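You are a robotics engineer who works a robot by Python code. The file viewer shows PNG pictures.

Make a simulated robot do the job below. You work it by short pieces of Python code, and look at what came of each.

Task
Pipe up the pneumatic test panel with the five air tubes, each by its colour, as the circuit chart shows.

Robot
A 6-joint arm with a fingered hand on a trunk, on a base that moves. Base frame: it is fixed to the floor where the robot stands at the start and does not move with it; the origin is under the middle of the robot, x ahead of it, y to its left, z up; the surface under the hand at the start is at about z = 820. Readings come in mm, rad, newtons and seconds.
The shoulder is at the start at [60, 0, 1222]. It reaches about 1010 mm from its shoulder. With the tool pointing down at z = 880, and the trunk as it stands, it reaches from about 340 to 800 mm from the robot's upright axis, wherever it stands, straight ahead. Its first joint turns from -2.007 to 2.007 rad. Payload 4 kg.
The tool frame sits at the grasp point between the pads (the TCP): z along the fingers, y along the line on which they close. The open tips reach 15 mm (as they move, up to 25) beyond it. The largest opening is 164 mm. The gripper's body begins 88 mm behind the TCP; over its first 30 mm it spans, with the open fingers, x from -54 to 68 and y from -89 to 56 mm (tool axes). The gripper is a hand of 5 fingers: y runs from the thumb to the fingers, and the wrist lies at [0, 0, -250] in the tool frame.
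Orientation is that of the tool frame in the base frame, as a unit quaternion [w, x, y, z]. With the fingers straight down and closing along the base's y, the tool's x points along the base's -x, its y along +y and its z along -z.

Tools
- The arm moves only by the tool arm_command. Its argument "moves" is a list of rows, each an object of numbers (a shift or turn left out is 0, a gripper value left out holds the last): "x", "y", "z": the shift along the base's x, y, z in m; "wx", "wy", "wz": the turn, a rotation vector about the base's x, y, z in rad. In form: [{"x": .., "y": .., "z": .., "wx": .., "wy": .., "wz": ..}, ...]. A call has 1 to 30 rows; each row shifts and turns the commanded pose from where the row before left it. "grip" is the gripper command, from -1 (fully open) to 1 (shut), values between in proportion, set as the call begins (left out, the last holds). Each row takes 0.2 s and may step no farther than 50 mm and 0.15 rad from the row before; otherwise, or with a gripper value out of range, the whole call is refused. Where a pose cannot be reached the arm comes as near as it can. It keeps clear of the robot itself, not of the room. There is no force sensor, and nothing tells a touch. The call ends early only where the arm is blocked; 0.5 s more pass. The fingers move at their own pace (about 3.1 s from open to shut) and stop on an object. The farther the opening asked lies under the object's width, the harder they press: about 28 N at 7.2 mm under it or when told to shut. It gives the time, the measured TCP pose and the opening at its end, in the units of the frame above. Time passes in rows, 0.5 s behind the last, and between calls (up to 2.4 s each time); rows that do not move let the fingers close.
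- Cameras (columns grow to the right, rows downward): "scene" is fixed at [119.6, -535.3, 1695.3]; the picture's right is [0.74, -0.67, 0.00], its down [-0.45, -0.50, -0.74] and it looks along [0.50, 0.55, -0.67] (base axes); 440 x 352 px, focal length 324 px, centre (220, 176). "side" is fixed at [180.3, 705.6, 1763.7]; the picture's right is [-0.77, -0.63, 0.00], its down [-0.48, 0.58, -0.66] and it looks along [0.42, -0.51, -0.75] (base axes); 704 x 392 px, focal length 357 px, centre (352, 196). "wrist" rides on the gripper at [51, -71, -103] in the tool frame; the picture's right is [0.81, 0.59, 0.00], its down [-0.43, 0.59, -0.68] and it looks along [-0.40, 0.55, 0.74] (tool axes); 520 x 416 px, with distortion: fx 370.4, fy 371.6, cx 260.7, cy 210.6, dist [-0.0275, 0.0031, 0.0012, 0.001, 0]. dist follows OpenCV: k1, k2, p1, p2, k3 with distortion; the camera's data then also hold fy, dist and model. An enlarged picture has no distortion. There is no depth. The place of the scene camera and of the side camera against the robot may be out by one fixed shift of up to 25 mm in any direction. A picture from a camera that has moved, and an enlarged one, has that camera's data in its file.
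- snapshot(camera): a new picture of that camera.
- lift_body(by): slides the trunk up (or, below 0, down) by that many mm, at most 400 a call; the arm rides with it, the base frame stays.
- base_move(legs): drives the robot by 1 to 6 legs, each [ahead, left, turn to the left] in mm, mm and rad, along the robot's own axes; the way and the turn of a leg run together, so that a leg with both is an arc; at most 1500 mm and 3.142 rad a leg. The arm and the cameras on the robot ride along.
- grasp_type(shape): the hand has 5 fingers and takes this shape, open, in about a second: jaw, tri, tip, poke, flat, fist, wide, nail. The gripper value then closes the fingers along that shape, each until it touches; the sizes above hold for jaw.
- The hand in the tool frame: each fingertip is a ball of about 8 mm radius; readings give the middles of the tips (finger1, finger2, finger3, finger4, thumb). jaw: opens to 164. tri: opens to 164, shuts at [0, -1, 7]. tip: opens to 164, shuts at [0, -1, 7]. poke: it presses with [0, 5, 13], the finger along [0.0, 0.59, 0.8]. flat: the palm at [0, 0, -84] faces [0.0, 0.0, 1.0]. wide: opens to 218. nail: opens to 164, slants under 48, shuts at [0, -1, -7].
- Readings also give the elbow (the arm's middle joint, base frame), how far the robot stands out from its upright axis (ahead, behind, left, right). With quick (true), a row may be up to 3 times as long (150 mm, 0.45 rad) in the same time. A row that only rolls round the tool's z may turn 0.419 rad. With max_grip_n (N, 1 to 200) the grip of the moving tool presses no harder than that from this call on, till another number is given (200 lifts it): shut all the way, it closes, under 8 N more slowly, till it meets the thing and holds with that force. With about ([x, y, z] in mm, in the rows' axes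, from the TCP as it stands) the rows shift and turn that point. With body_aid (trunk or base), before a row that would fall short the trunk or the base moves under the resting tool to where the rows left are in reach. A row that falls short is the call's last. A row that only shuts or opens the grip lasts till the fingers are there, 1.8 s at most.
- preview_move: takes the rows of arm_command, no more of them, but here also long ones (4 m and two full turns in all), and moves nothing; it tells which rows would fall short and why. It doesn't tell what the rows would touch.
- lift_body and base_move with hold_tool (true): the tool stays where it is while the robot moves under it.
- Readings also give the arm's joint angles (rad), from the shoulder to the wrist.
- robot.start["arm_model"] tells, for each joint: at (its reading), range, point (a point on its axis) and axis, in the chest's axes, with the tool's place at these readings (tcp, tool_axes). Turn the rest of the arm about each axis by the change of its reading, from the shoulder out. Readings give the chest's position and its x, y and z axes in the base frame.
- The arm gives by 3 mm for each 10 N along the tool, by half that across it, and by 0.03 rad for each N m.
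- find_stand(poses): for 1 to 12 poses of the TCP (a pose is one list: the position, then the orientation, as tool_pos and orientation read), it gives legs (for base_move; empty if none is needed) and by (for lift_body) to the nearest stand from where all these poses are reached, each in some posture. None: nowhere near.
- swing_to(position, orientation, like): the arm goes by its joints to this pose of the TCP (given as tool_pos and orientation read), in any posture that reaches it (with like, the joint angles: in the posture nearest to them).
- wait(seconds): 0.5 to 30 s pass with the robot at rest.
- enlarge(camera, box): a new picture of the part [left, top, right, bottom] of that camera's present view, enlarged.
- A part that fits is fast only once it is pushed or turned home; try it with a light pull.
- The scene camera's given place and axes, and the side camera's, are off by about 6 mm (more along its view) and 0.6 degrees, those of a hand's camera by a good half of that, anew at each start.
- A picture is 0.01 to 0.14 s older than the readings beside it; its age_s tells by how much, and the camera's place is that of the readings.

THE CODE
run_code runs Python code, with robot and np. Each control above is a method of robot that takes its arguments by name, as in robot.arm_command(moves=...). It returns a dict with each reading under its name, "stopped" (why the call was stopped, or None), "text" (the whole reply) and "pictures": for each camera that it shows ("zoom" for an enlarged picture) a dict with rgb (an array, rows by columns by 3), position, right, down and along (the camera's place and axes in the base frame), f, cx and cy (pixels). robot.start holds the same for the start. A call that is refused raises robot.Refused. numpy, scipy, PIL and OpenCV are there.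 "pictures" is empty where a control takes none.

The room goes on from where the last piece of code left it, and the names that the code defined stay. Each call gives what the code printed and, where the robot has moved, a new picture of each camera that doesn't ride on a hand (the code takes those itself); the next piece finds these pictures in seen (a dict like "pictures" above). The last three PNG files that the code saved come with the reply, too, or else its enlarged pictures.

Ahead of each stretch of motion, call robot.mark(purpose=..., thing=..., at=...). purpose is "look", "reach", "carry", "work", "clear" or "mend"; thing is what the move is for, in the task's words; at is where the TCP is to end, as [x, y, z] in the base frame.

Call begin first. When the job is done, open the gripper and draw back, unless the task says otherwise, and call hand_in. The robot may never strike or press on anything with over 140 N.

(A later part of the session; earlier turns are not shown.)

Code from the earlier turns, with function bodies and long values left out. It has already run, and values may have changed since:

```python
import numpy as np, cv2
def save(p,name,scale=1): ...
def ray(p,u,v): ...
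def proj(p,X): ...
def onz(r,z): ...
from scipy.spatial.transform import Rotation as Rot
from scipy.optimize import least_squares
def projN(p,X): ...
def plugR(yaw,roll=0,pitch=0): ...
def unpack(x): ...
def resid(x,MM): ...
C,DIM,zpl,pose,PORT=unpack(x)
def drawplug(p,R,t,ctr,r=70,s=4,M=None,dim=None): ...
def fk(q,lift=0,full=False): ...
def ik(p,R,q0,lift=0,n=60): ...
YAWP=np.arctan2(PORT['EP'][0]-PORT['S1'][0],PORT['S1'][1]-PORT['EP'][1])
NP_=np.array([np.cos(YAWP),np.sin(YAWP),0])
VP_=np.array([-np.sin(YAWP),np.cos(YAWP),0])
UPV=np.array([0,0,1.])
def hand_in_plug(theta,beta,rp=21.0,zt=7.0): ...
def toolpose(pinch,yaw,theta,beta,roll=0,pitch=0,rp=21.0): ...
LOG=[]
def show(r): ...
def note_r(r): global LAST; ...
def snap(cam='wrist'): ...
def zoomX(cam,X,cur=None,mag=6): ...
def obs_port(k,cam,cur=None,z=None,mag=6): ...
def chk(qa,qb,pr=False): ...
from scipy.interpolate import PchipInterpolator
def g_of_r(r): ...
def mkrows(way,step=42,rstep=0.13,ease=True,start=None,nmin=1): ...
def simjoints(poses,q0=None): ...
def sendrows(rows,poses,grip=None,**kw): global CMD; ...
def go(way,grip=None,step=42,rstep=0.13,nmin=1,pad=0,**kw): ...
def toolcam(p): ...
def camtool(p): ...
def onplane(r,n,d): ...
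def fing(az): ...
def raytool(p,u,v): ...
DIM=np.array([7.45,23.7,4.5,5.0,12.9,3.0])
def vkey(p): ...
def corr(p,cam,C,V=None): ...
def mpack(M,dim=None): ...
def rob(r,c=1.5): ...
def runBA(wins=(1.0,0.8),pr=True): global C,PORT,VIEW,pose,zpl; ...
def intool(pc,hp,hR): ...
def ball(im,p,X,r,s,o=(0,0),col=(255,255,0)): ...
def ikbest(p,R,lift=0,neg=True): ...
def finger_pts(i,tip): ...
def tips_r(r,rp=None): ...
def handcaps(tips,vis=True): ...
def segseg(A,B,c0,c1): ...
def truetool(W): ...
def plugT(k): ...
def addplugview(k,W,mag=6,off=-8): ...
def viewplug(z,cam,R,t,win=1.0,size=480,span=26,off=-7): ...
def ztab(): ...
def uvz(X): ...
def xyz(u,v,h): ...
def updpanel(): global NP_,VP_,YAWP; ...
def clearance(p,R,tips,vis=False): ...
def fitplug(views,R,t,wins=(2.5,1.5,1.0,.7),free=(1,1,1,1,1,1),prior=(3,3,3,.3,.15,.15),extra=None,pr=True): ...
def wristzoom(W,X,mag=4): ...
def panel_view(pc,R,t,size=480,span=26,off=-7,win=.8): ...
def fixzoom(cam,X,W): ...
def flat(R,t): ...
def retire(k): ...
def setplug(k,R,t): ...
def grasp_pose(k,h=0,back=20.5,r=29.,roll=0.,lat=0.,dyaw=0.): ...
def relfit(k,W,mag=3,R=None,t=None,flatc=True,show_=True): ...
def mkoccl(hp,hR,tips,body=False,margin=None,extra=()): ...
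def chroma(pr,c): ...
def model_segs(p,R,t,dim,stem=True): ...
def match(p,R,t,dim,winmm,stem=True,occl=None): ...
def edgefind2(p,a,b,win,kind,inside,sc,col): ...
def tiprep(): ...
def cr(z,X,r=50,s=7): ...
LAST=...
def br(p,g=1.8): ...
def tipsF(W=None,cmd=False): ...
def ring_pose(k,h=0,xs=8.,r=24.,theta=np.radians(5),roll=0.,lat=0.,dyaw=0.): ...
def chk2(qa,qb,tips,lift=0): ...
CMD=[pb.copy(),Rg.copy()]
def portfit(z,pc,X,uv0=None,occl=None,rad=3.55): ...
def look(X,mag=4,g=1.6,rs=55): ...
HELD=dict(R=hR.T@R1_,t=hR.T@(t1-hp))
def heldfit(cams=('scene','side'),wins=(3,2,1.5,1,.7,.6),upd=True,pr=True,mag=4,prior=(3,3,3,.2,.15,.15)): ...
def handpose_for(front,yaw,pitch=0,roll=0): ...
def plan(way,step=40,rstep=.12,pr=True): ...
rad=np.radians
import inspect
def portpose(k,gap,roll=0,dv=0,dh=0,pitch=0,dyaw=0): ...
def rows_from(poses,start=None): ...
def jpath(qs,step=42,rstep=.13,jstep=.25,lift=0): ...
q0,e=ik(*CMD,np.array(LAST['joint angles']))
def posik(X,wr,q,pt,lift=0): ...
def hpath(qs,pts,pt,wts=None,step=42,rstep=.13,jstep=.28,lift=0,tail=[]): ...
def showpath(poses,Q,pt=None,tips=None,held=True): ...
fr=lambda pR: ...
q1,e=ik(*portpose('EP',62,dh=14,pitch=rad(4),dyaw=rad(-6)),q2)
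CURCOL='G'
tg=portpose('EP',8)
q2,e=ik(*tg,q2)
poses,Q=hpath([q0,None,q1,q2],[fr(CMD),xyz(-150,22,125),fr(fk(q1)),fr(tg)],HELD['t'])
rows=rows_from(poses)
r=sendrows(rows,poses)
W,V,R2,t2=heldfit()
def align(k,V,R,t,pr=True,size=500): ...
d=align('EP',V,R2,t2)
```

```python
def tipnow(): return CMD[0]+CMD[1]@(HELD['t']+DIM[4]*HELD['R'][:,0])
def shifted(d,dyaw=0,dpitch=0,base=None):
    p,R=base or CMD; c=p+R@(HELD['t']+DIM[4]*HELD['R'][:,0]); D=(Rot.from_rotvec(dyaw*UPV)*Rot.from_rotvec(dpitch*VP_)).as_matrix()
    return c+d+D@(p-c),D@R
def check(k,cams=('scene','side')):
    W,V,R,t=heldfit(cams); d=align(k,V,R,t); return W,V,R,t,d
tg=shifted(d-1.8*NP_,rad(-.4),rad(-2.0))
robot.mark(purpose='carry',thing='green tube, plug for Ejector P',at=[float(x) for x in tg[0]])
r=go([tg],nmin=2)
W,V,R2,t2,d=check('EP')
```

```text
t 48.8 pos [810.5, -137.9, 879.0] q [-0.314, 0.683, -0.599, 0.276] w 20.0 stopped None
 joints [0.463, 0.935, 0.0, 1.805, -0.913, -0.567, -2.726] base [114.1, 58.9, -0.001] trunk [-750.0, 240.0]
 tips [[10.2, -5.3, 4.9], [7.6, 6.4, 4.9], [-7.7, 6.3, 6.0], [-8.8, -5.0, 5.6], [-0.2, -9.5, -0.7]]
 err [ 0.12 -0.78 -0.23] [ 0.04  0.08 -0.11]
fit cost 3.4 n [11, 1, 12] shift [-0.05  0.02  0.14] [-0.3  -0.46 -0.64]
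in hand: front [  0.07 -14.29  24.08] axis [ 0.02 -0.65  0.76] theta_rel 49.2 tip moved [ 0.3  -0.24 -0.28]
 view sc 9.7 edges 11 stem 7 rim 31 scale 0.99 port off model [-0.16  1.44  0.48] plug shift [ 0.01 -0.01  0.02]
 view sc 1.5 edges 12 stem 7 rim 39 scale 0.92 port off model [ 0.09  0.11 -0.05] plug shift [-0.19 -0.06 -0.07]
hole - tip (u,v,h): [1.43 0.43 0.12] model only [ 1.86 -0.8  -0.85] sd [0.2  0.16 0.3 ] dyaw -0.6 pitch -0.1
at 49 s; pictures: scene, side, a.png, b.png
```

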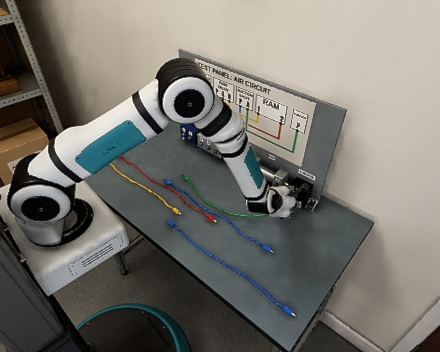

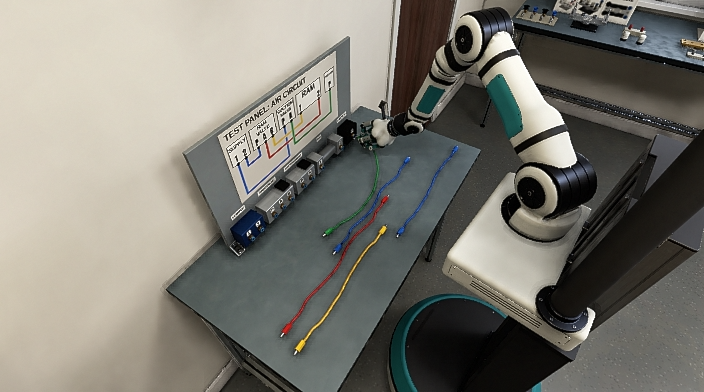

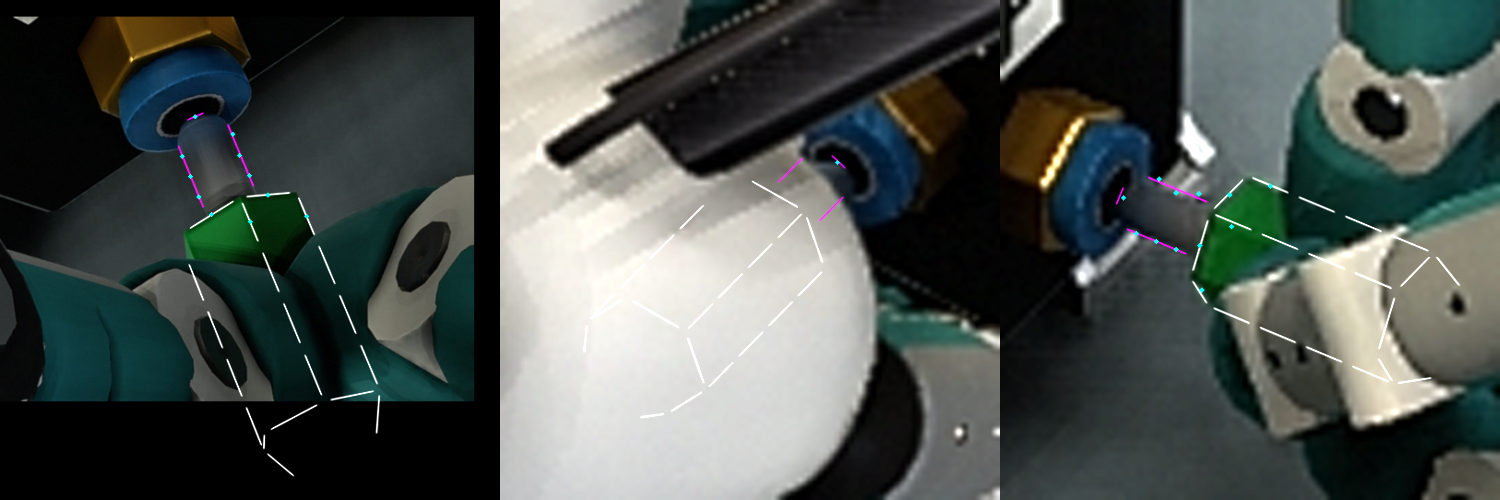

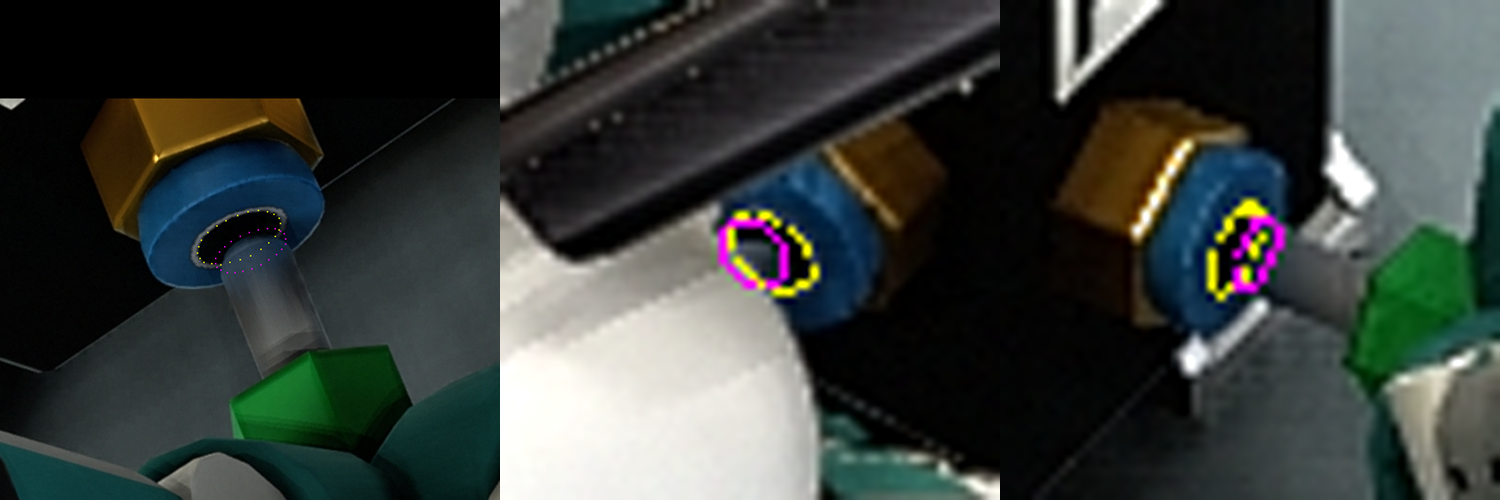

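```python
def insview(k,cams=('scene','side'),name='a.png'):
    W=snap(); X=PORT[k]-6*NP_; V=[wristzoom(W,X,4)]+[fixzoom(c,X,W) for c in cams]; ims=[]
    for z in V:
        sc=z['f']/np.linalg.norm(X-z['position']); u,v=projN(z,X).astype(int); r=int(24*sc); im=cv2.copyMakeBorder(br(z,1.6),r*2,r*2,r*2,r*2,0)
        ims.append(cv2.resize(im[v+r:v+3*r,u+r:u+3*r],(500,500),interpolation=cv2.INTER_CUBIC))
    save(np.hstack(ims),name); return W,V
a=shifted(d-0.3*NP_); tg=shifted(d+6.5*NP_)
robot.mark(purpose='work',thing='green tube, plug into Ejector P',at=[float(x) for x in tg[0]])
poses=[a,shifted(d+2*NP_),shifted(d+4.3*NP_),tg]
r=sendrows(rows_from(poses),poses)
W,V,R2,t2=heldfit(upd=False); print(uvz(t2))
W,V=insview('EP',name='b.png')
```

```text
t 49.9 pos [817.2, -137.6, 878.9] q [-0.314, 0.683, -0.599, 0.276] w 20.0 stopped None
 joints [0.454, 0.942, 0.0, 1.787, -0.916, -0.555, -2.71] base [114.1, 58.9, -0.001] trunk [-750.0, 240.0]
 tips [[10.2, -5.3, 4.9], [7.6, 6.4, 4.9], [-9.2, 5.6, 5.7], [-10.1, -4.9, 4.6], [-0.2, -9.5, -0.7]]
 err [-1.   -1.85 -0.45] [ 0.04  0.08 -0.11]
fit cost 10.5 n [13, 1, 9] shift [-0.88 -0.93  2.27] [3.45 7.62 3.1 ]
in hand: front [  0.11 -13.84  23.1 ] axis [-0.03 -0.55  0.84] theta_rel 56.7 tip moved [-0.71  1.8   0.03]
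[-9.73  2.55 54.58]
at 50 s; pictures: scene, side, a.png, b.png
```

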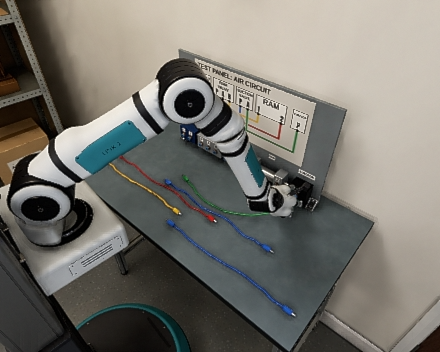

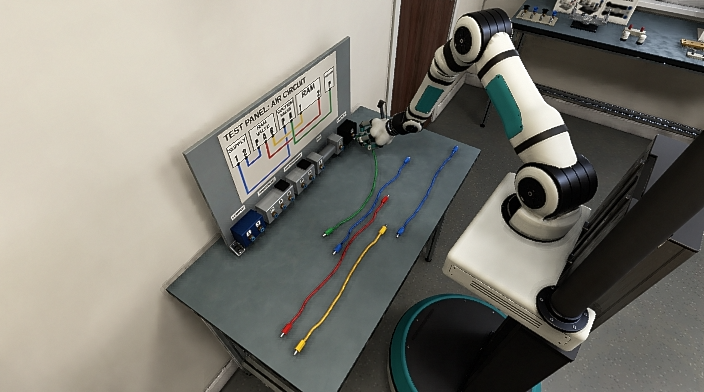

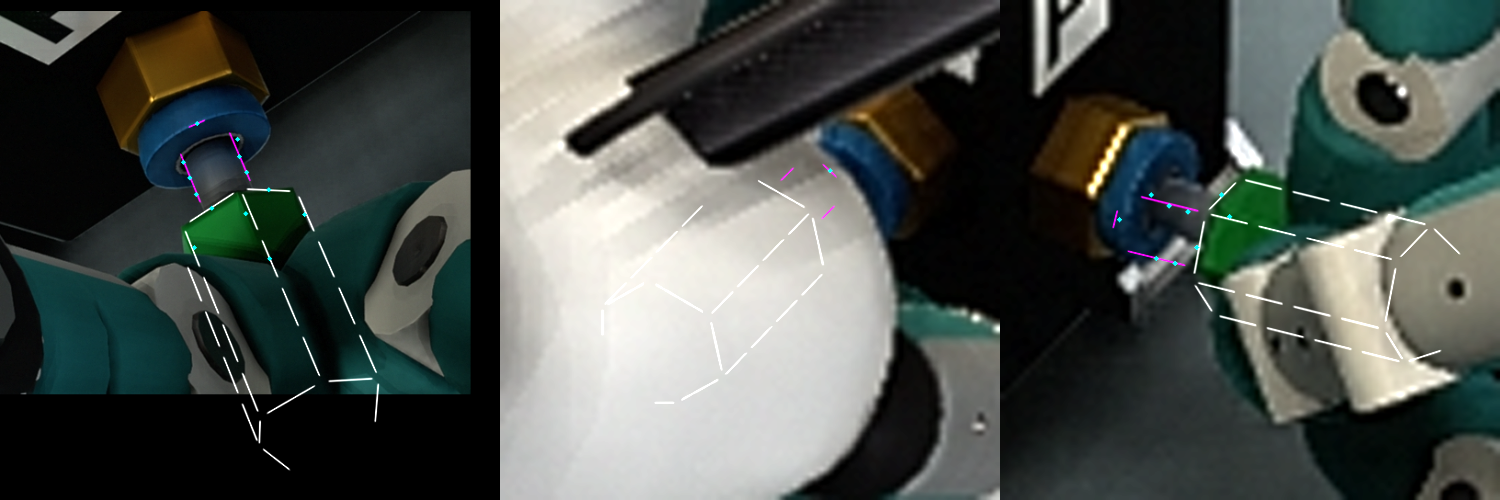

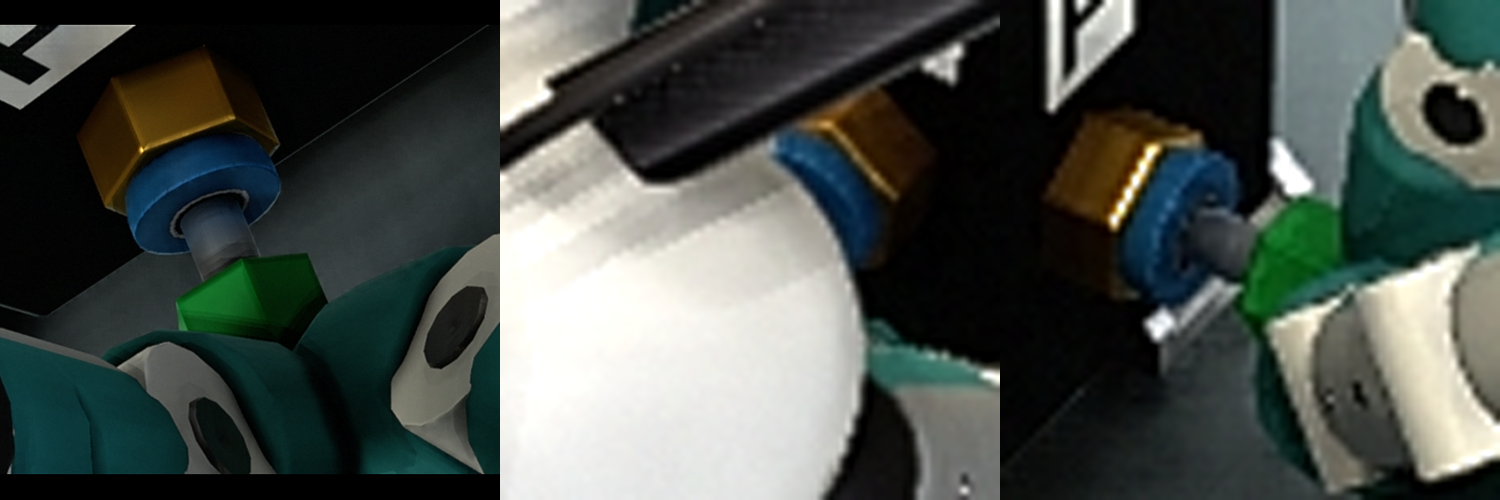

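```python
save(br(W,1.5),'a.png',2)
print(LAST['joint angles'], ik(*CMD,LAST['joint angles'])[0].round(3).tolist())
np.set_printoptions(precision=3,suppress=True)
for l in LOG[-3:]: print(l['tool_pos'], fk(np.array(l['joint angles']))[0])
print(CMD[0], camtool(W)[0])
```

```text
[0.454, 0.942, 0.0, 1.787, -0.916, -0.555, -2.71] [0.453, 0.952, 0.0, 1.774, -0.92, -0.554, -2.707]
[804.1, -140.2, 879.6] [ 802.367 -139.598  882.946]
[810.5, -137.9, 879.0] [ 809.016 -137.074  881.967]
[817.2, -137.6, 878.9] [ 815.266 -135.483  881.504]
[ 818.201 -135.752  879.354] [ 815.872 -135.571  878.405]
at 50 s; pictures: a.png
```

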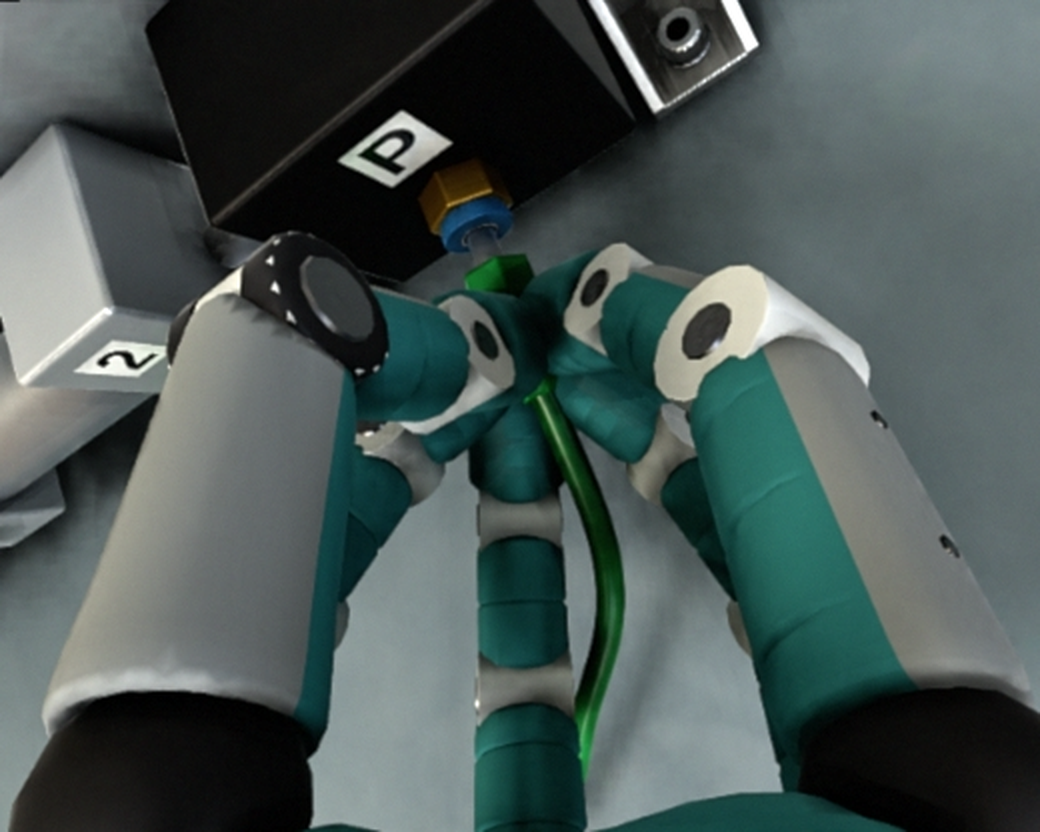

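```python
def insfit(k,cams=('scene','side'),name='a.png',u0=None):
    """plug partly in port k: body-only fit, and gap from the front face to the mouth"""
    W,V=insview(k,cams,name); hp,hR=camtool(W); R,t=hR@HELD['R'],hR@HELD['t']+hp
    for z in V: z['stem']=False
    z=V[0]; Rw,tw=fitplug([z],R,t,wins=(2,1.5,1,.7,.6),free=(1,1,1,0,0,0),prior=(2,.7,.7,1,1,1),pr=False)
    print(' in hand shift (plug axes)',R.T@(tw-t))
    if u0 is not None: t=PORT[k]+u0*NP_
    for z in V[1:]:
        if len(match(z,R,t,DIM,1.))>=4:
            Ri,ti=fitplug([z],R,t,wins=(2,1.5,1,.7,.6),free=(1,1,1,0,0,0),prior=(3,1,1,1,1,1),pr=False); o,dd=ray(z,*projN(z,ti))
            s=np.linalg.lstsq(np.c_[NP_,-dd],o-PORT[k],rcond=None)[0]; print(' fixed view: front at u',round(s[0],1),'miss',np.linalg.norm(PORT[k]+s[0]*NP_-o-s[1]*dd).round(1))
    print(' commanded front u',((CMD[0]+CMD[1]@HELD['t']-PORT[k])@NP_).round(1),'fk',((fk(np.array(LAST['joint angles']))[0]-CMD[0])@np.array([NP_,VP_,UPV]).T).round(1))
    return W,V
def push(ds,dv=0,dh=0,**kw):
    cs=np.cumsum(ds); poses=[shifted(c*NP_+(dv*VP_+dh*UPV)*(i+1)/len(cs)) for i,c in enumerate(cs)]
    return sendrows(rows_from(poses),poses,**kw)
W,V=insfit('EP')
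robot.mark(purpose='work',thing='green tube, plug into Ejector P',at=[float(x) for x in CMD[0]+9*NP_])
r=push([3,3,3])
W,V=insfit('EP',name='b.png')
```

```text
in hand shift (plug axes) [-0.139  0.089 -0.006]
 commanded front u -6.4 fk [-2.9  0.6  2.1]
t 50.9 pos [824.6, -136.0, 879.0] q [-0.313, 0.683, -0.6, 0.275] w 20.1 stopped None
 joints [0.445, 0.951, 0.0, 1.763, -0.927, -0.541, -2.69] base [114.0, 58.9, -0.001] trunk [-750.0, 240.0]
 tips [[10.2, -5.3, 4.9], [7.8, 8.0, 4.9], [-9.2, 5.6, 5.7], [-10.1, -4.9, 4.6], [-0.2, -9.5, -0.7]]
 err [-2.538 -1.309 -0.354] [ 0.058  0.265 -0.181]
 in hand shift (plug axes) [-0.349  0.117 -0.024]
 commanded front u 2.6 fk [-4.   1.   1.9]
at 51 s; pictures: scene, side, a.png, b.png
```

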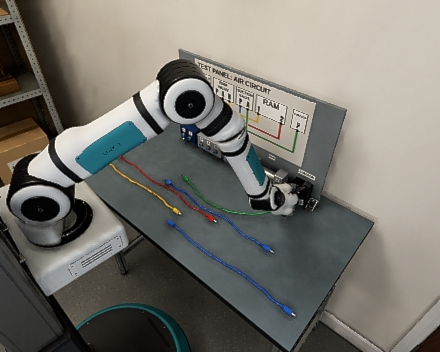

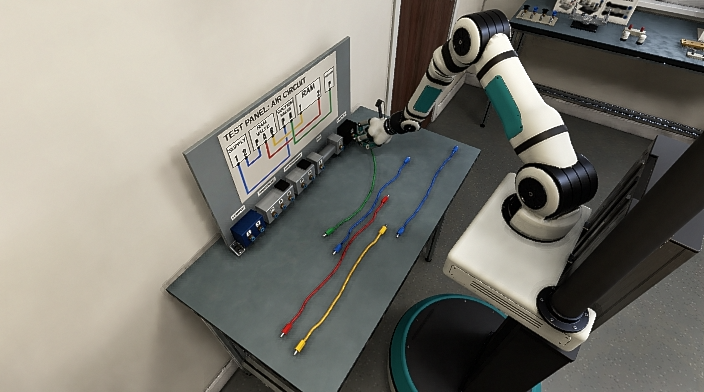

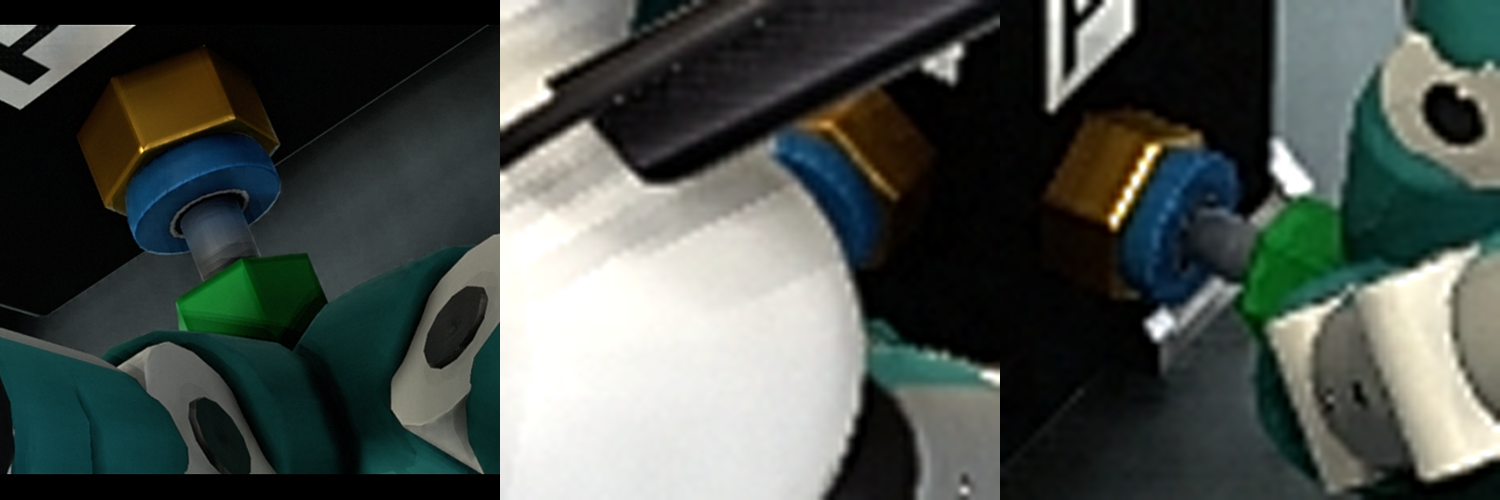

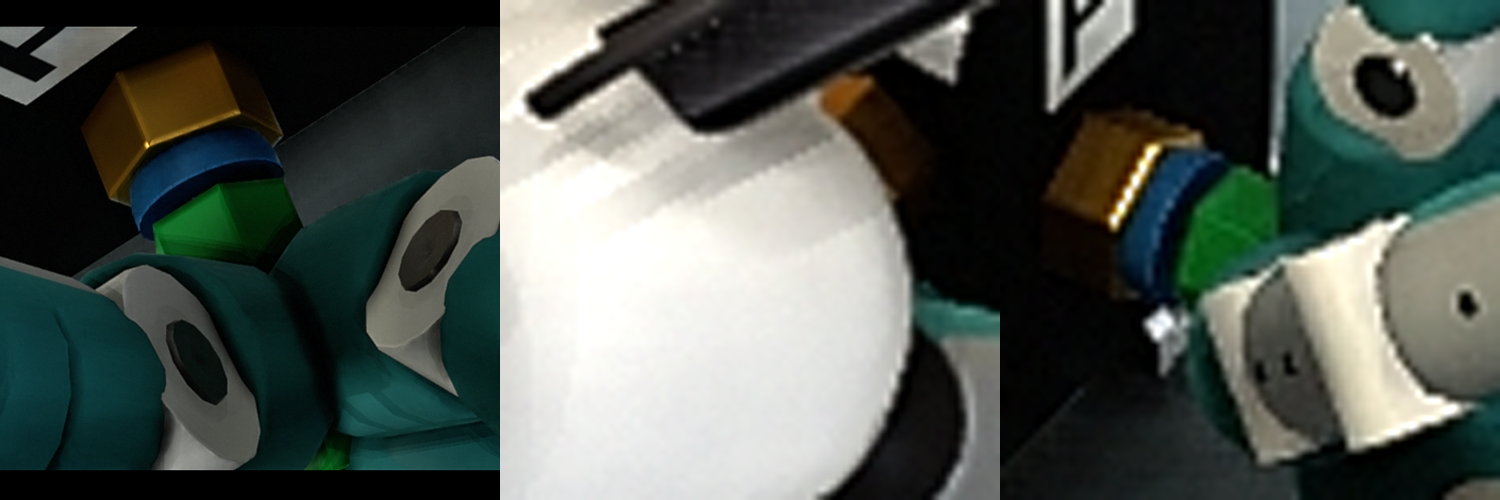

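```python
robot.mark(purpose='work',thing='green tube, plug into Ejector P',at=[float(x) for x in CMD[0]+5*NP_])
r=push([2.5,2.5])
W,V=insfit('EP',name='b.png')
```

```text
t 51.4 pos [826.2, -135.2, 880.2] q [-0.313, 0.684, -0.6, 0.274] w 20.1 stopped None
 joints [0.443, 0.955, 0.0, 1.752, -0.935, -0.536, -2.679] base [114.0, 58.9, -0.001] trunk [-750.0, 240.0]
 tips [[10.2, -5.3, 4.9], [7.8, 8.0, 4.9], [-9.2, 5.6, 5.7], [-10.1, -4.9, 4.6], [0.1, -9.0, -1.3]]
 err [-5.904 -1.099  0.846] [ 0.091  0.375 -0.076]
 in hand shift (plug axes) [-0.215  0.132 -0.045]
 fixed view: front at u 0.7 miss 0.0
 commanded front u 7.6 fk [-5.9  0.3  2. ]
at 51 s; pictures: scene, side, b.png
```

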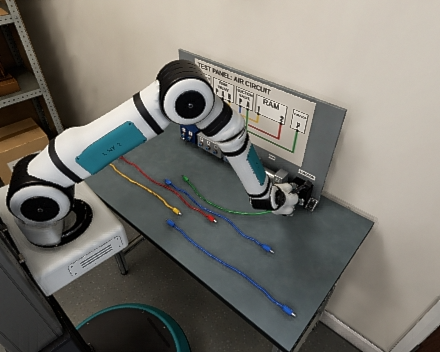

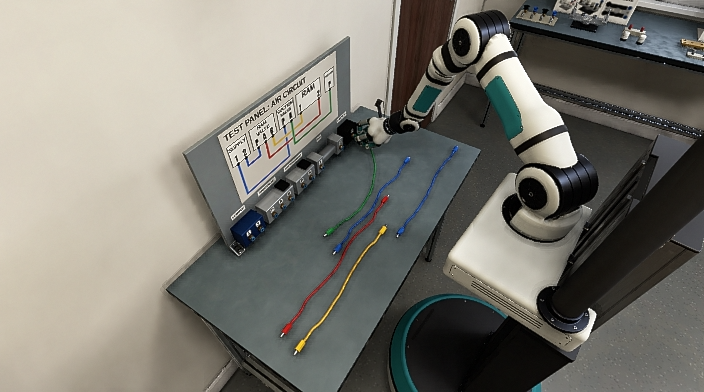

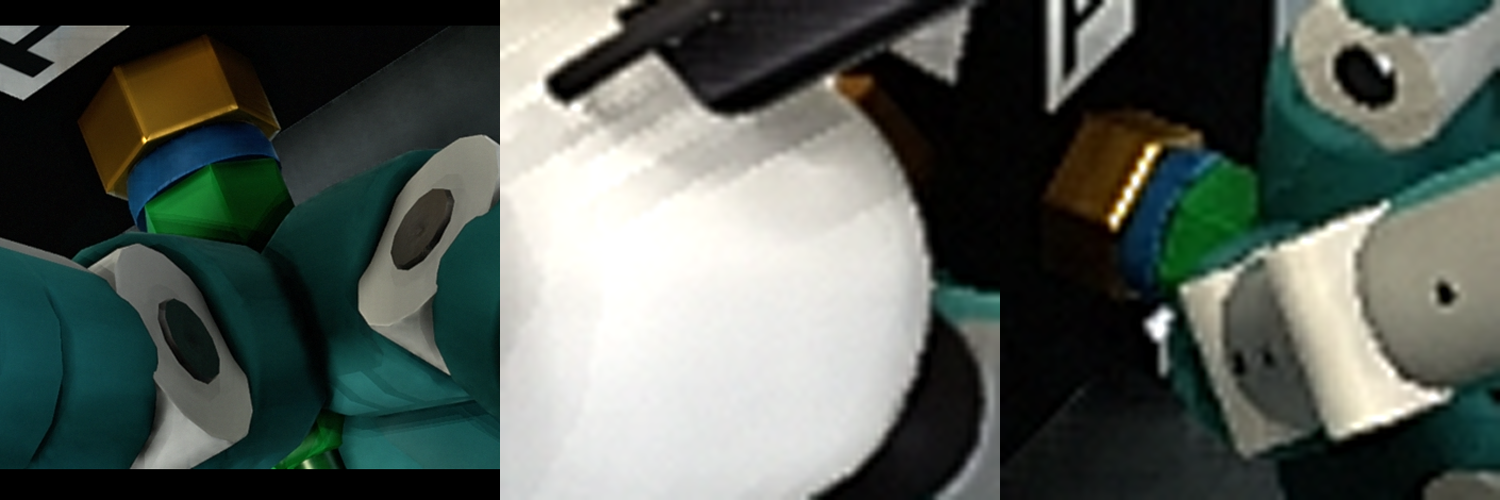

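```python
robot.mark(purpose='work',thing='green tube, light pull at Ejector P',at=[float(x) for x in CMD[0]-9.5*NP_])
r=push([-5.5,-2,-2])
W,V=insfit('EP',name='b.png')
```

```text
t 52.3 pos [824.7, -135.6, 879.4] q [-0.314, 0.683, -0.598, 0.277] w 19.7 stopped None
 joints [0.447, 0.949, 0.0, 1.766, -0.922, -0.548, -2.697] base [114.4, 58.9, -0.001] trunk [-750.0, 240.0]
 tips [[10.2, -5.3, 4.9], [7.8, 7.3, 4.6], [-8.1, 5.6, 6.6], [-8.4, -5.4, 5.3], [0.1, -10.0, 0.5]]
 err [ 2.03  -0.379  0.046] [-0.064 -0.032 -0.064]
 in hand shift (plug axes) [ 0.177  0.035 -0.031]
 fixed view: front at u -0.2 miss 0.2
 commanded front u -1.9 fk [0.4 0.4 3.6]
at 52 s; pictures: scene, side, b.png
```

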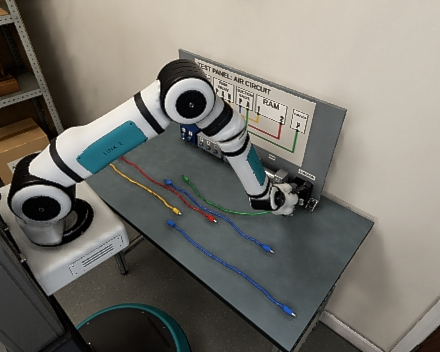

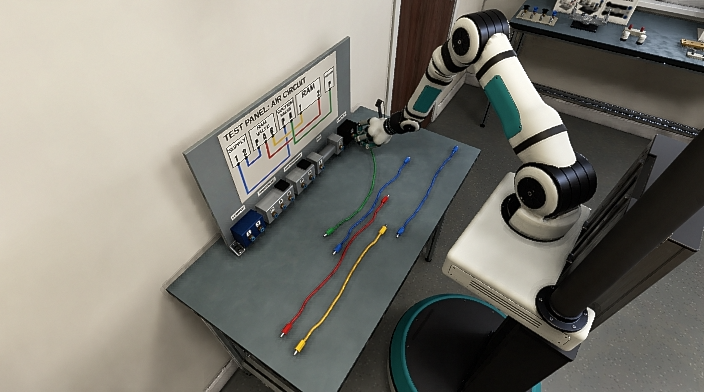

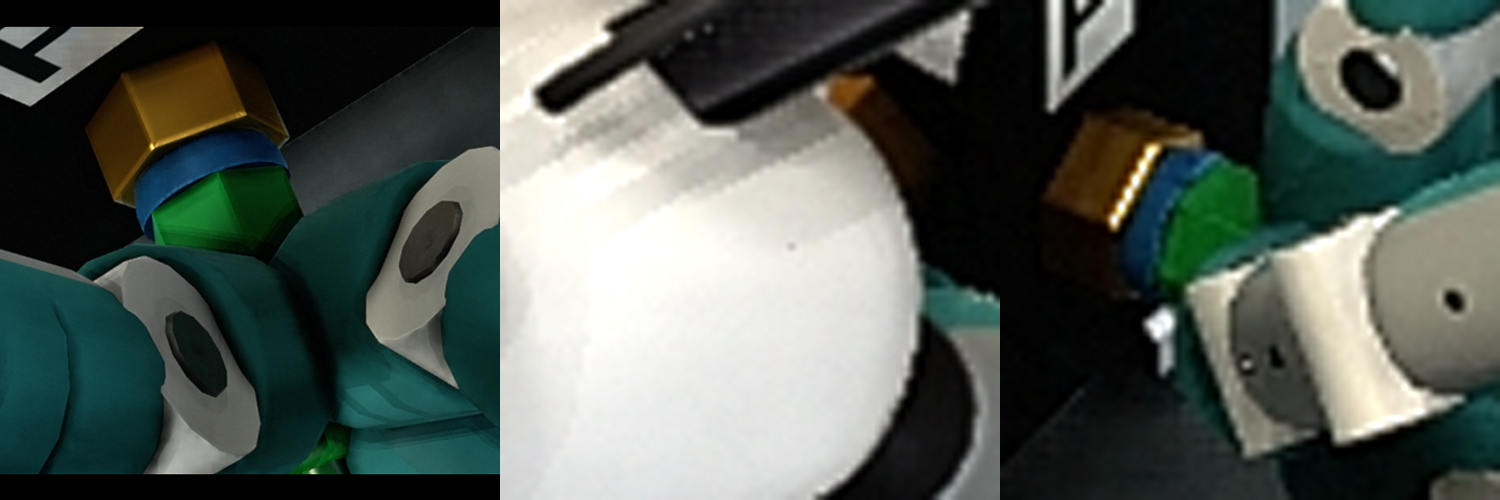

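```python
robot.mark(purpose='work',thing='green tube, light pull at Ejector P',at=[float(x) for x in CMD[0]-2*NP_])
r=push([-2])
W,V=insfit('EP',name='b.png')
```

```text
t 52.7 pos [824.6, -135.4, 879.7] q [-0.315, 0.683, -0.598, 0.277] w 19.2 stopped None
 joints [0.449, 0.948, 0.0, 1.772, -0.916, -0.552, -2.705] base [114.3, 58.9, -0.001] trunk [-750.0, 240.0]
 tips [[9.7, -6.5, 5.3], [7.8, 7.3, 4.6], [-8.1, 5.6, 6.6], [-8.4, -5.4, 5.3], [0.1, -10.0, 0.5]]
 err [3.916 0.057 0.346] [ 0.014 -0.1   -0.033]
 in hand shift (plug axes) [ 0.659 -0.129 -0.052]
 fixed view: front at u -0.2 miss 0.3
 commanded front u -3.9 fk [0.3 0.3 3. ]
at 53 s; pictures: scene, side, b.png
```

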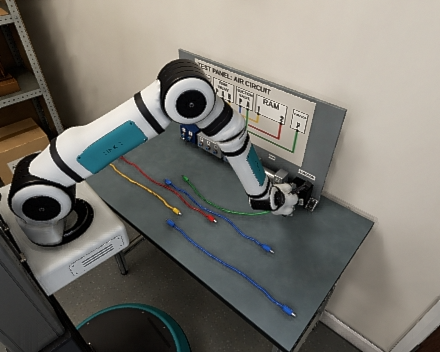

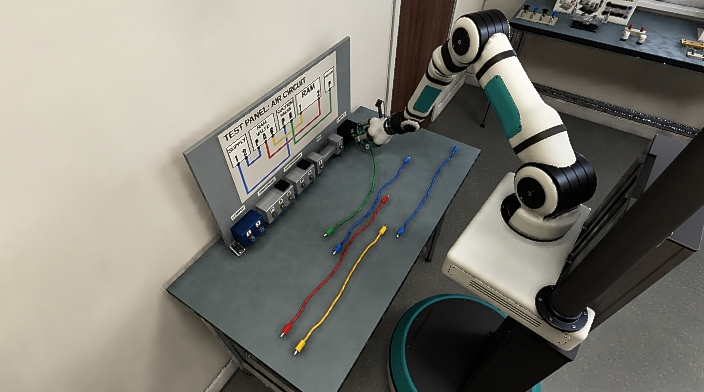

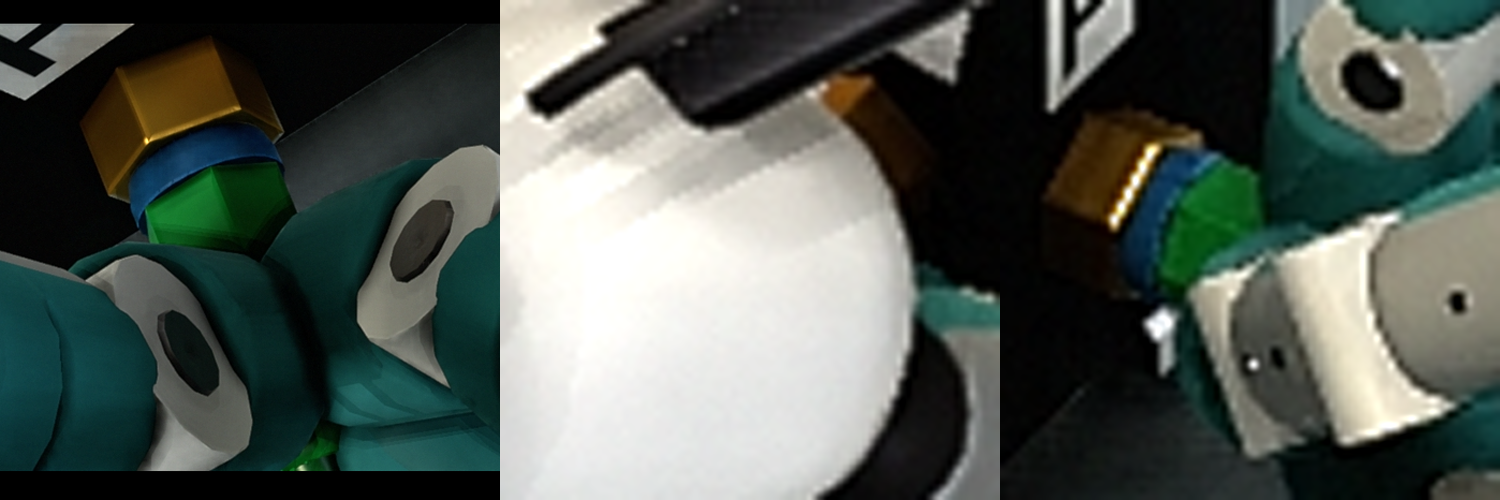

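```python
np.set_printoptions(precision=2,suppress=True)
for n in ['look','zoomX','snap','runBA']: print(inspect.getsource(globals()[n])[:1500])
sd=corr(seen['side'],'side',C); sn=corr(seen['scene'],'scene',C)
X=onz(ray(sd,328,232),zpl); print(X,uvz(X),proj(sn,X))
zs=[corr(zoomX(c,X),c,C) for c in('scene','side')]
print([z['rgb'].shape for z in zs])
save(np.hstack([cv2.resize(br(z,1.3),(700,int(700*z['rgb'].shape[0]/z['rgb'].shape[1])))[:380] for z in zs]),'a.png')
```

```text
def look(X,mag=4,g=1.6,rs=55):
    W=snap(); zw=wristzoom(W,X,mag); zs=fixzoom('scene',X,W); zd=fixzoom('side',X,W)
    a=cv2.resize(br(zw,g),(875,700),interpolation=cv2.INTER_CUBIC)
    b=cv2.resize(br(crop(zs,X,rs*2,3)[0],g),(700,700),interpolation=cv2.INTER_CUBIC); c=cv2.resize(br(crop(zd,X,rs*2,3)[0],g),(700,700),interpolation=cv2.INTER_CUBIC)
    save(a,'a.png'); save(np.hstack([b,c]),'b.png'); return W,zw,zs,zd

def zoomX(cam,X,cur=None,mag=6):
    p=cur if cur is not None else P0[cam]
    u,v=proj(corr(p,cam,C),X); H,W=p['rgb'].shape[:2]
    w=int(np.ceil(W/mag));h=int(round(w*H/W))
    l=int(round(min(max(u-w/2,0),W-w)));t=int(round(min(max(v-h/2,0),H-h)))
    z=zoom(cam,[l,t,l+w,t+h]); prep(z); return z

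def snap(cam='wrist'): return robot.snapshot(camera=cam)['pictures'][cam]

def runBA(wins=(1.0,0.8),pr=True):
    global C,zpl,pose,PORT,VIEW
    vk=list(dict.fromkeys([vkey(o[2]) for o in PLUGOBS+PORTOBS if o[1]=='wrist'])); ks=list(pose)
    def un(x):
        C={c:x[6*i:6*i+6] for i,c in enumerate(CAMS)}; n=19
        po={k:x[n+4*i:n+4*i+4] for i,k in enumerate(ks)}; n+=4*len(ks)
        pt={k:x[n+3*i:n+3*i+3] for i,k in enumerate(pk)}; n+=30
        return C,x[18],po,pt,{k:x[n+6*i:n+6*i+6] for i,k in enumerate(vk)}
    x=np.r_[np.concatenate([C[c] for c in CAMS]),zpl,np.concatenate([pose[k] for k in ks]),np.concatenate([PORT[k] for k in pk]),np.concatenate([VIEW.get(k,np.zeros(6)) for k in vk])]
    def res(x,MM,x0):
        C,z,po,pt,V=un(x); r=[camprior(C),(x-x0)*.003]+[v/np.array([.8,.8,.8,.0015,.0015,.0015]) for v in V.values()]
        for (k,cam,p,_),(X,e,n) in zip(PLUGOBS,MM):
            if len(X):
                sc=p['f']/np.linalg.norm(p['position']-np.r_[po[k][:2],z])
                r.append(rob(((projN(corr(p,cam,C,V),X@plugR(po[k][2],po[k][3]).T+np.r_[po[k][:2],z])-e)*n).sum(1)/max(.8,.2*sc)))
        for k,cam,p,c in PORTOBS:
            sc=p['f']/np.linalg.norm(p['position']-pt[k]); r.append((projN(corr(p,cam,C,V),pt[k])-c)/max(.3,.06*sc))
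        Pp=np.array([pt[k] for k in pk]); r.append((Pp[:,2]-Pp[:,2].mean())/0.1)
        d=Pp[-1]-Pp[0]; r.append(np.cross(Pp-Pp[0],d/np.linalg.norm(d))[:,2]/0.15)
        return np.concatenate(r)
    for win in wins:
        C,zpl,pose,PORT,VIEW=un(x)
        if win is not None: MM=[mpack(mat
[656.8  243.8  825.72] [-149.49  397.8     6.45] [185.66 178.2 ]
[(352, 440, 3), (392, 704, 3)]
at 53 s; pictures: a.png
```

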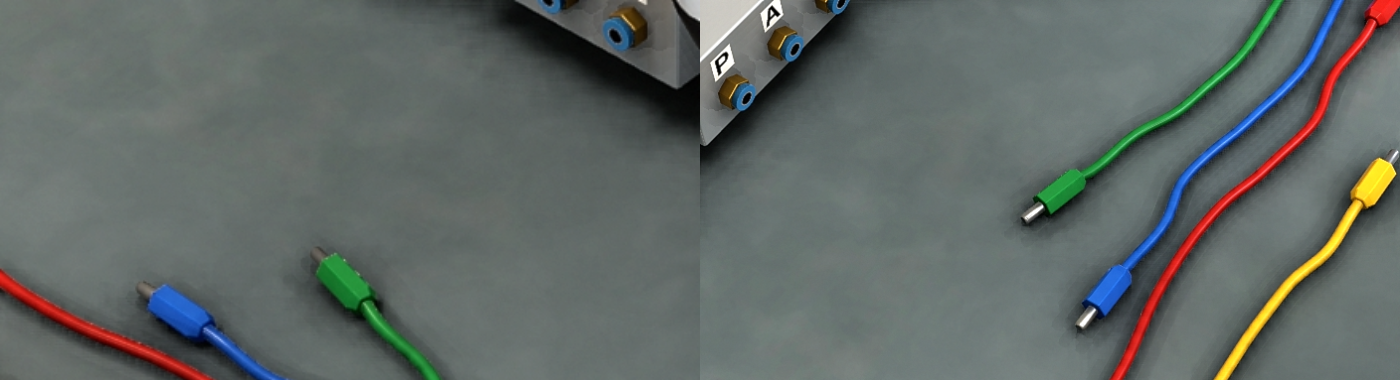

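```python
def locate(k,front,yaw,cams=('scene','side'),name='a.png',rolls=(0,),free_z=True):
    global CURCOL
    CURCOL=k[0]; W=snap(); t=np.array(front,float); V=[fixzoom(c,t,W) for c in cams]; out=[]
    for ro in rolls:
        R=plugR(yaw,ro); R,t1=fitplug(V,R,t,wins=(4,3,2,1.2,.8),extra=flat,prior=(4,4,3,.1,.1,.2),pr=False)
        R,t1=fitplug(V,R,t1,wins=(1,.8,.7),extra=None if free_z else flat,prior=(2,2,2,.25,.1,.1)); out.append((R,t1))
        print(k,'front',t1,'uvz',uvz(t1),'ypr',Rot.from_matrix(R).as_euler('ZYX',degrees=True))
    R,t=out[0]; save(np.hstack([br(panel_view(z,R,t,500),1.3) for z in V]),name); return R,t
z=zs[1]; s=704/700
f_=onz(ray(z,(1043-700)*s,205*s),zpl); b_=onz(ray(z,(1083-700)*s,175*s),zpl); yw=np.arctan2(*(f_-b_)[1::-1]); print(f_,np.degrees(yw))
R,t=locate('GL',f_,yw)
pose.pop('GR',None); retire('GL'); setplug('GL',R,t)
for th in(5,8,10):
    p,Rr=ring_pose('GL',0,theta=rad(th))
    for lift in(0,120,240): print(th,lift,ikbest(p,Rr,lift,neg=True),ikbest(p,Rr,lift,neg=False))
for k in('AL','RL','YL','BL','AR','RR','YR','BR'):
    p,Rr=ring_pose(k,0); print(k,ikbest(p,Rr,0,neg=True),ikbest(p,Rr,240,neg=True))
```

```text
[655.27 251.12 825.72] 82.90852131601676
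fit cost 6.4 n [24, 28] shift [0.11 0.24 0.58] [ 0.02  1.25 -0.42]
GL front [654.97 252.66 826.02] uvz [-150.27  406.81    6.75] ypr [82.89  1.4  -0.38]
5 0 [-0.31  0.83  0.    1.85 -2.95 -0.43 -1.31] [-0.31  0.83  0.    1.85  0.19  0.43  1.83]
5 120 [-0.31  1.13  0.    1.68 -2.87 -0.3  -1.4 ] [-0.31  1.13  0.    1.68  0.27  0.3   1.75]
5 240 [-0.31  1.45  0.    1.41 -2.82 -0.25 -1.45] [-0.31  1.45  0.    1.41  0.32  0.25  1.69]
8 0 [-0.28  0.82  0.    1.87 -2.82 -0.41 -1.45] [-0.28  0.82  0.    1.87  0.32  0.41  1.69]
8 120 [-0.28  1.13  0.    1.7  -2.67 -0.29 -1.61] [-0.28  1.13  0.    1.7   0.47  0.29  1.53]
8 240 [-0.28  1.45  0.    1.43 -2.58 -0.24 -1.71] [-0.28  1.45  0.    1.43  0.56  0.24  1.43]
10 0 [-0.27  0.82  0.    1.88 -2.72 -0.41 -1.56] [-0.27  0.82  0.    1.88  0.42  0.41  1.58]
10 120 [-0.27  1.12  0.    1.71 -2.54 -0.29 -1.76] [-0.27  1.12  0.    1.71  0.6   0.29  1.38]
10 240 [-0.27  1.45  0.    1.44 -2.42 -0.24 -1.88] [-0.27  1.45  0.    1.44  0.72  0.24  1.26]
AL [-0.41  0.77  0.    1.98 -2.91 -0.37 -1.49] [-0.41  1.41  0.    1.56 -2.62 -0.17 -1.79]
RL [-0.89  0.97  0.    1.54 -3.03 -0.58 -0.88] [-0.89  1.58  0.    1.05 -3.   -0.45 -0.91]
YL [-0.99  0.92  0.    1.64 -3.03 -0.51 -0.8 ] [-0.99  1.53  0.    1.19 -2.98 -0.37 -0.85]
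BL [-0.03  0.62  0.    2.43 -2.39 -0.13 -2.4 ] [-0.03  1.38  0.    1.96 -0.43 -0.21  1.9 ]
AR [ 0.45  0.86  0.    1.77  2.98 -0.46  1.15] [ 0.45  1.48  0.    1.33  2.89 -0.29  1.24]
RR [ 0.04  0.72  0.    2.11  2.85 -0.3   1.69] [ 0.04  1.39  0.    1.68  2.15 -0.1   2.4 ]
YR [-0.26  0.66  0.    2.29  2.74 -0.22  2.11] [-0.26  1.37  0.    1.84  0.98 -0.1  -2.4 ]
BR [ 0.84  0.89  0.    1.71  3.03 -0.47  0.71] [ 0.84  1.5   0.    1.27  2.98 -0.31  0.76]
at 53 s; pictures: a.png
```

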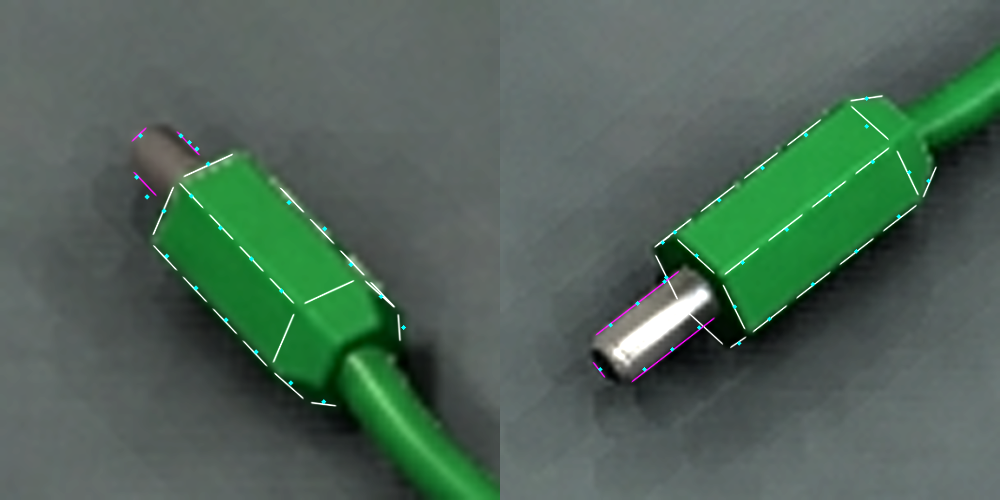

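```python
np.set_printoptions(precision=2,suppress=True)
pn=CMD[0]+3.5*NP_
for rr in(12,16,20,24): print(rr,clearance(pn,CMD[1],tips_r(rr)),clearance(pn,CMD[1],tips_r(rr),vis=True))
tp=tips_r(24)
hov=ring_pose('GL',h=12); qh=ikbest(*hov,neg=False); print(qh)
for back,up in((60,70),(70,90),(90,100)):
    a=(CMD[0]-back*NP_+up*UPV+10*VP_,CMD[1]); qa,e=ik(*a,LAST['joint angles'])
    for h in(12,40,70):
        hv=ring_pose('GL',h=h); qh=ikbest(*hv,neg=False); print(back,up,h,qa,chk2(qa,qh,tp))
qh=ikbest(*hov,neg=False)
for s in np.linspace(0,1,11): 
    p,R=fk(qa+(qh-qa)*s); print(uvz(p),clearance(p,R,tp))
print([ (l['t'],l['text'][:300]) for l in LOG if 'swing' in l['text']][:2])
```

```text
12 (7.0, 14, 38.9) (4.7, 22, 37.4)
16 (5.1, 14, 36.0) (2.8, 22, 34.5)
20 (4.4, 14, 33.3) (2.1, 22, 31.8)
24 (4.9, 14, 30.9) (2.6, 22, 29.4)
[-0.31  0.8   0.    1.86  0.18  0.45  1.84]
60 70 12 [ 0.5   0.7   0.    2.03 -0.98 -0.57 -2.69] (41.2, 14.5, 56, 0)
60 70 40 [ 0.5   0.7   0.    2.03 -0.98 -0.57 -2.69] (46.3, 40.3, 54, -1)
60 70 70 [ 0.5   0.7   0.    2.03 -0.98 -0.57 -2.69] (50.5, 64.4, 53, -5)
70 90 12 [ 0.52  0.64  0.    2.07 -1.02 -0.57 -2.65] (45.3, 14.5, 60, 0)
70 90 40 [ 0.52  0.64  0.    2.07 -1.02 -0.57 -2.65] (51.4, 42.4, 58, 0)
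70 90 70 [ 0.52  0.64  0.    2.07 -1.02 -0.57 -2.65] (58.6, 68.7, 56, -2)
90 100 12 [ 0.54  0.59  0.    2.12 -1.05 -0.58 -2.65] (51.0, 14.5, 64, 0)
90 100 40 [ 0.54  0.59  0.    2.12 -1.05 -0.58 -2.65] (58.1, 42.5, 62, 0)
90 100 70 [ 0.54  0.59  0.    2.12 -1.05 -0.58 -2.65] (65.2, 70.3, 60, -1)
[-121.48   11.86  160.09] (133.0, 14, 130.9)
[-103.69   27.38  145.62] (109.5, 14, 112.9)
[-90.06  48.3  130.61] (88.1, 11, 100.7)
[-80.83  74.66 115.23] (71.4, 11, 88.6)
[-76.24 106.41  99.75] (63.4, 8, 72.5)
[-76.48 143.38  84.57] (60.3, 7, 60.0)
[-81.72 185.24  70.14] (52.6, 4, 46.3)
[-92.09 231.55  57.02] (52.6, 4, 34.9)
[-107.64  281.74   45.76] (60.7, 4, 26.1)
[-128.39  335.09   36.96] (79.6, 0, 19.1)
[-154.23  390.77   31.17] (91.7, 0, 14.5)
[]
at 53 s; pictures: none, as the robot has not moved
```

```python
G24=g_of_r(24)
def release(back=65,up=85,dv=0,r=24):
    p0,R0=CMD[0].copy(),CMD[1].copy()
    way=[(p0-16*NP_+14*UPV,R0),(p0-back*NP_+up*UPV+dv*VP_,R0)]
    rows,poses=mkrows(way,step=30)
    robot.mark(purpose='clear',thing=THING,at=[float(x) for x in way[-1][0]])
    return sendrows([{'x':0.0}]*3+rows,poses,grip=g_of_r(r))
THING='green tube, plug in Ejector P'
r=release(65,85,10); tiprep()
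W,V=insview('EP',name='a.png')
```

```text
t 55.6 pos [755.1, -133.0, 964.6] q [-0.314, 0.683, -0.599, 0.276] w 32.1 stopped None
 joints [0.508, 0.653, 0.0, 2.058, -1.011, -0.562, -2.658] base [114.1, 58.9, -0.001] trunk [-750.0, 240.0]
 tips [[22.8, -6.5, 7.3], [14.8, 19.4, 6.5], [-14.6, 18.4, 7.4], [-23.1, -6.9, 6.6], [0.2, -24.0, 6.2]]
 err [0.14 0.19 0.25] [ 0.04  0.08 -0.11]
 r,lat,z: [(23.7, 0.9, 7.3), (24.4, -0.6, 6.5), (23.5, 1.0, 7.4), (24.1, -0.6, 6.6), (24.0, 0.2, 6.2)]
at 56 s; pictures: scene, side, a.png
```

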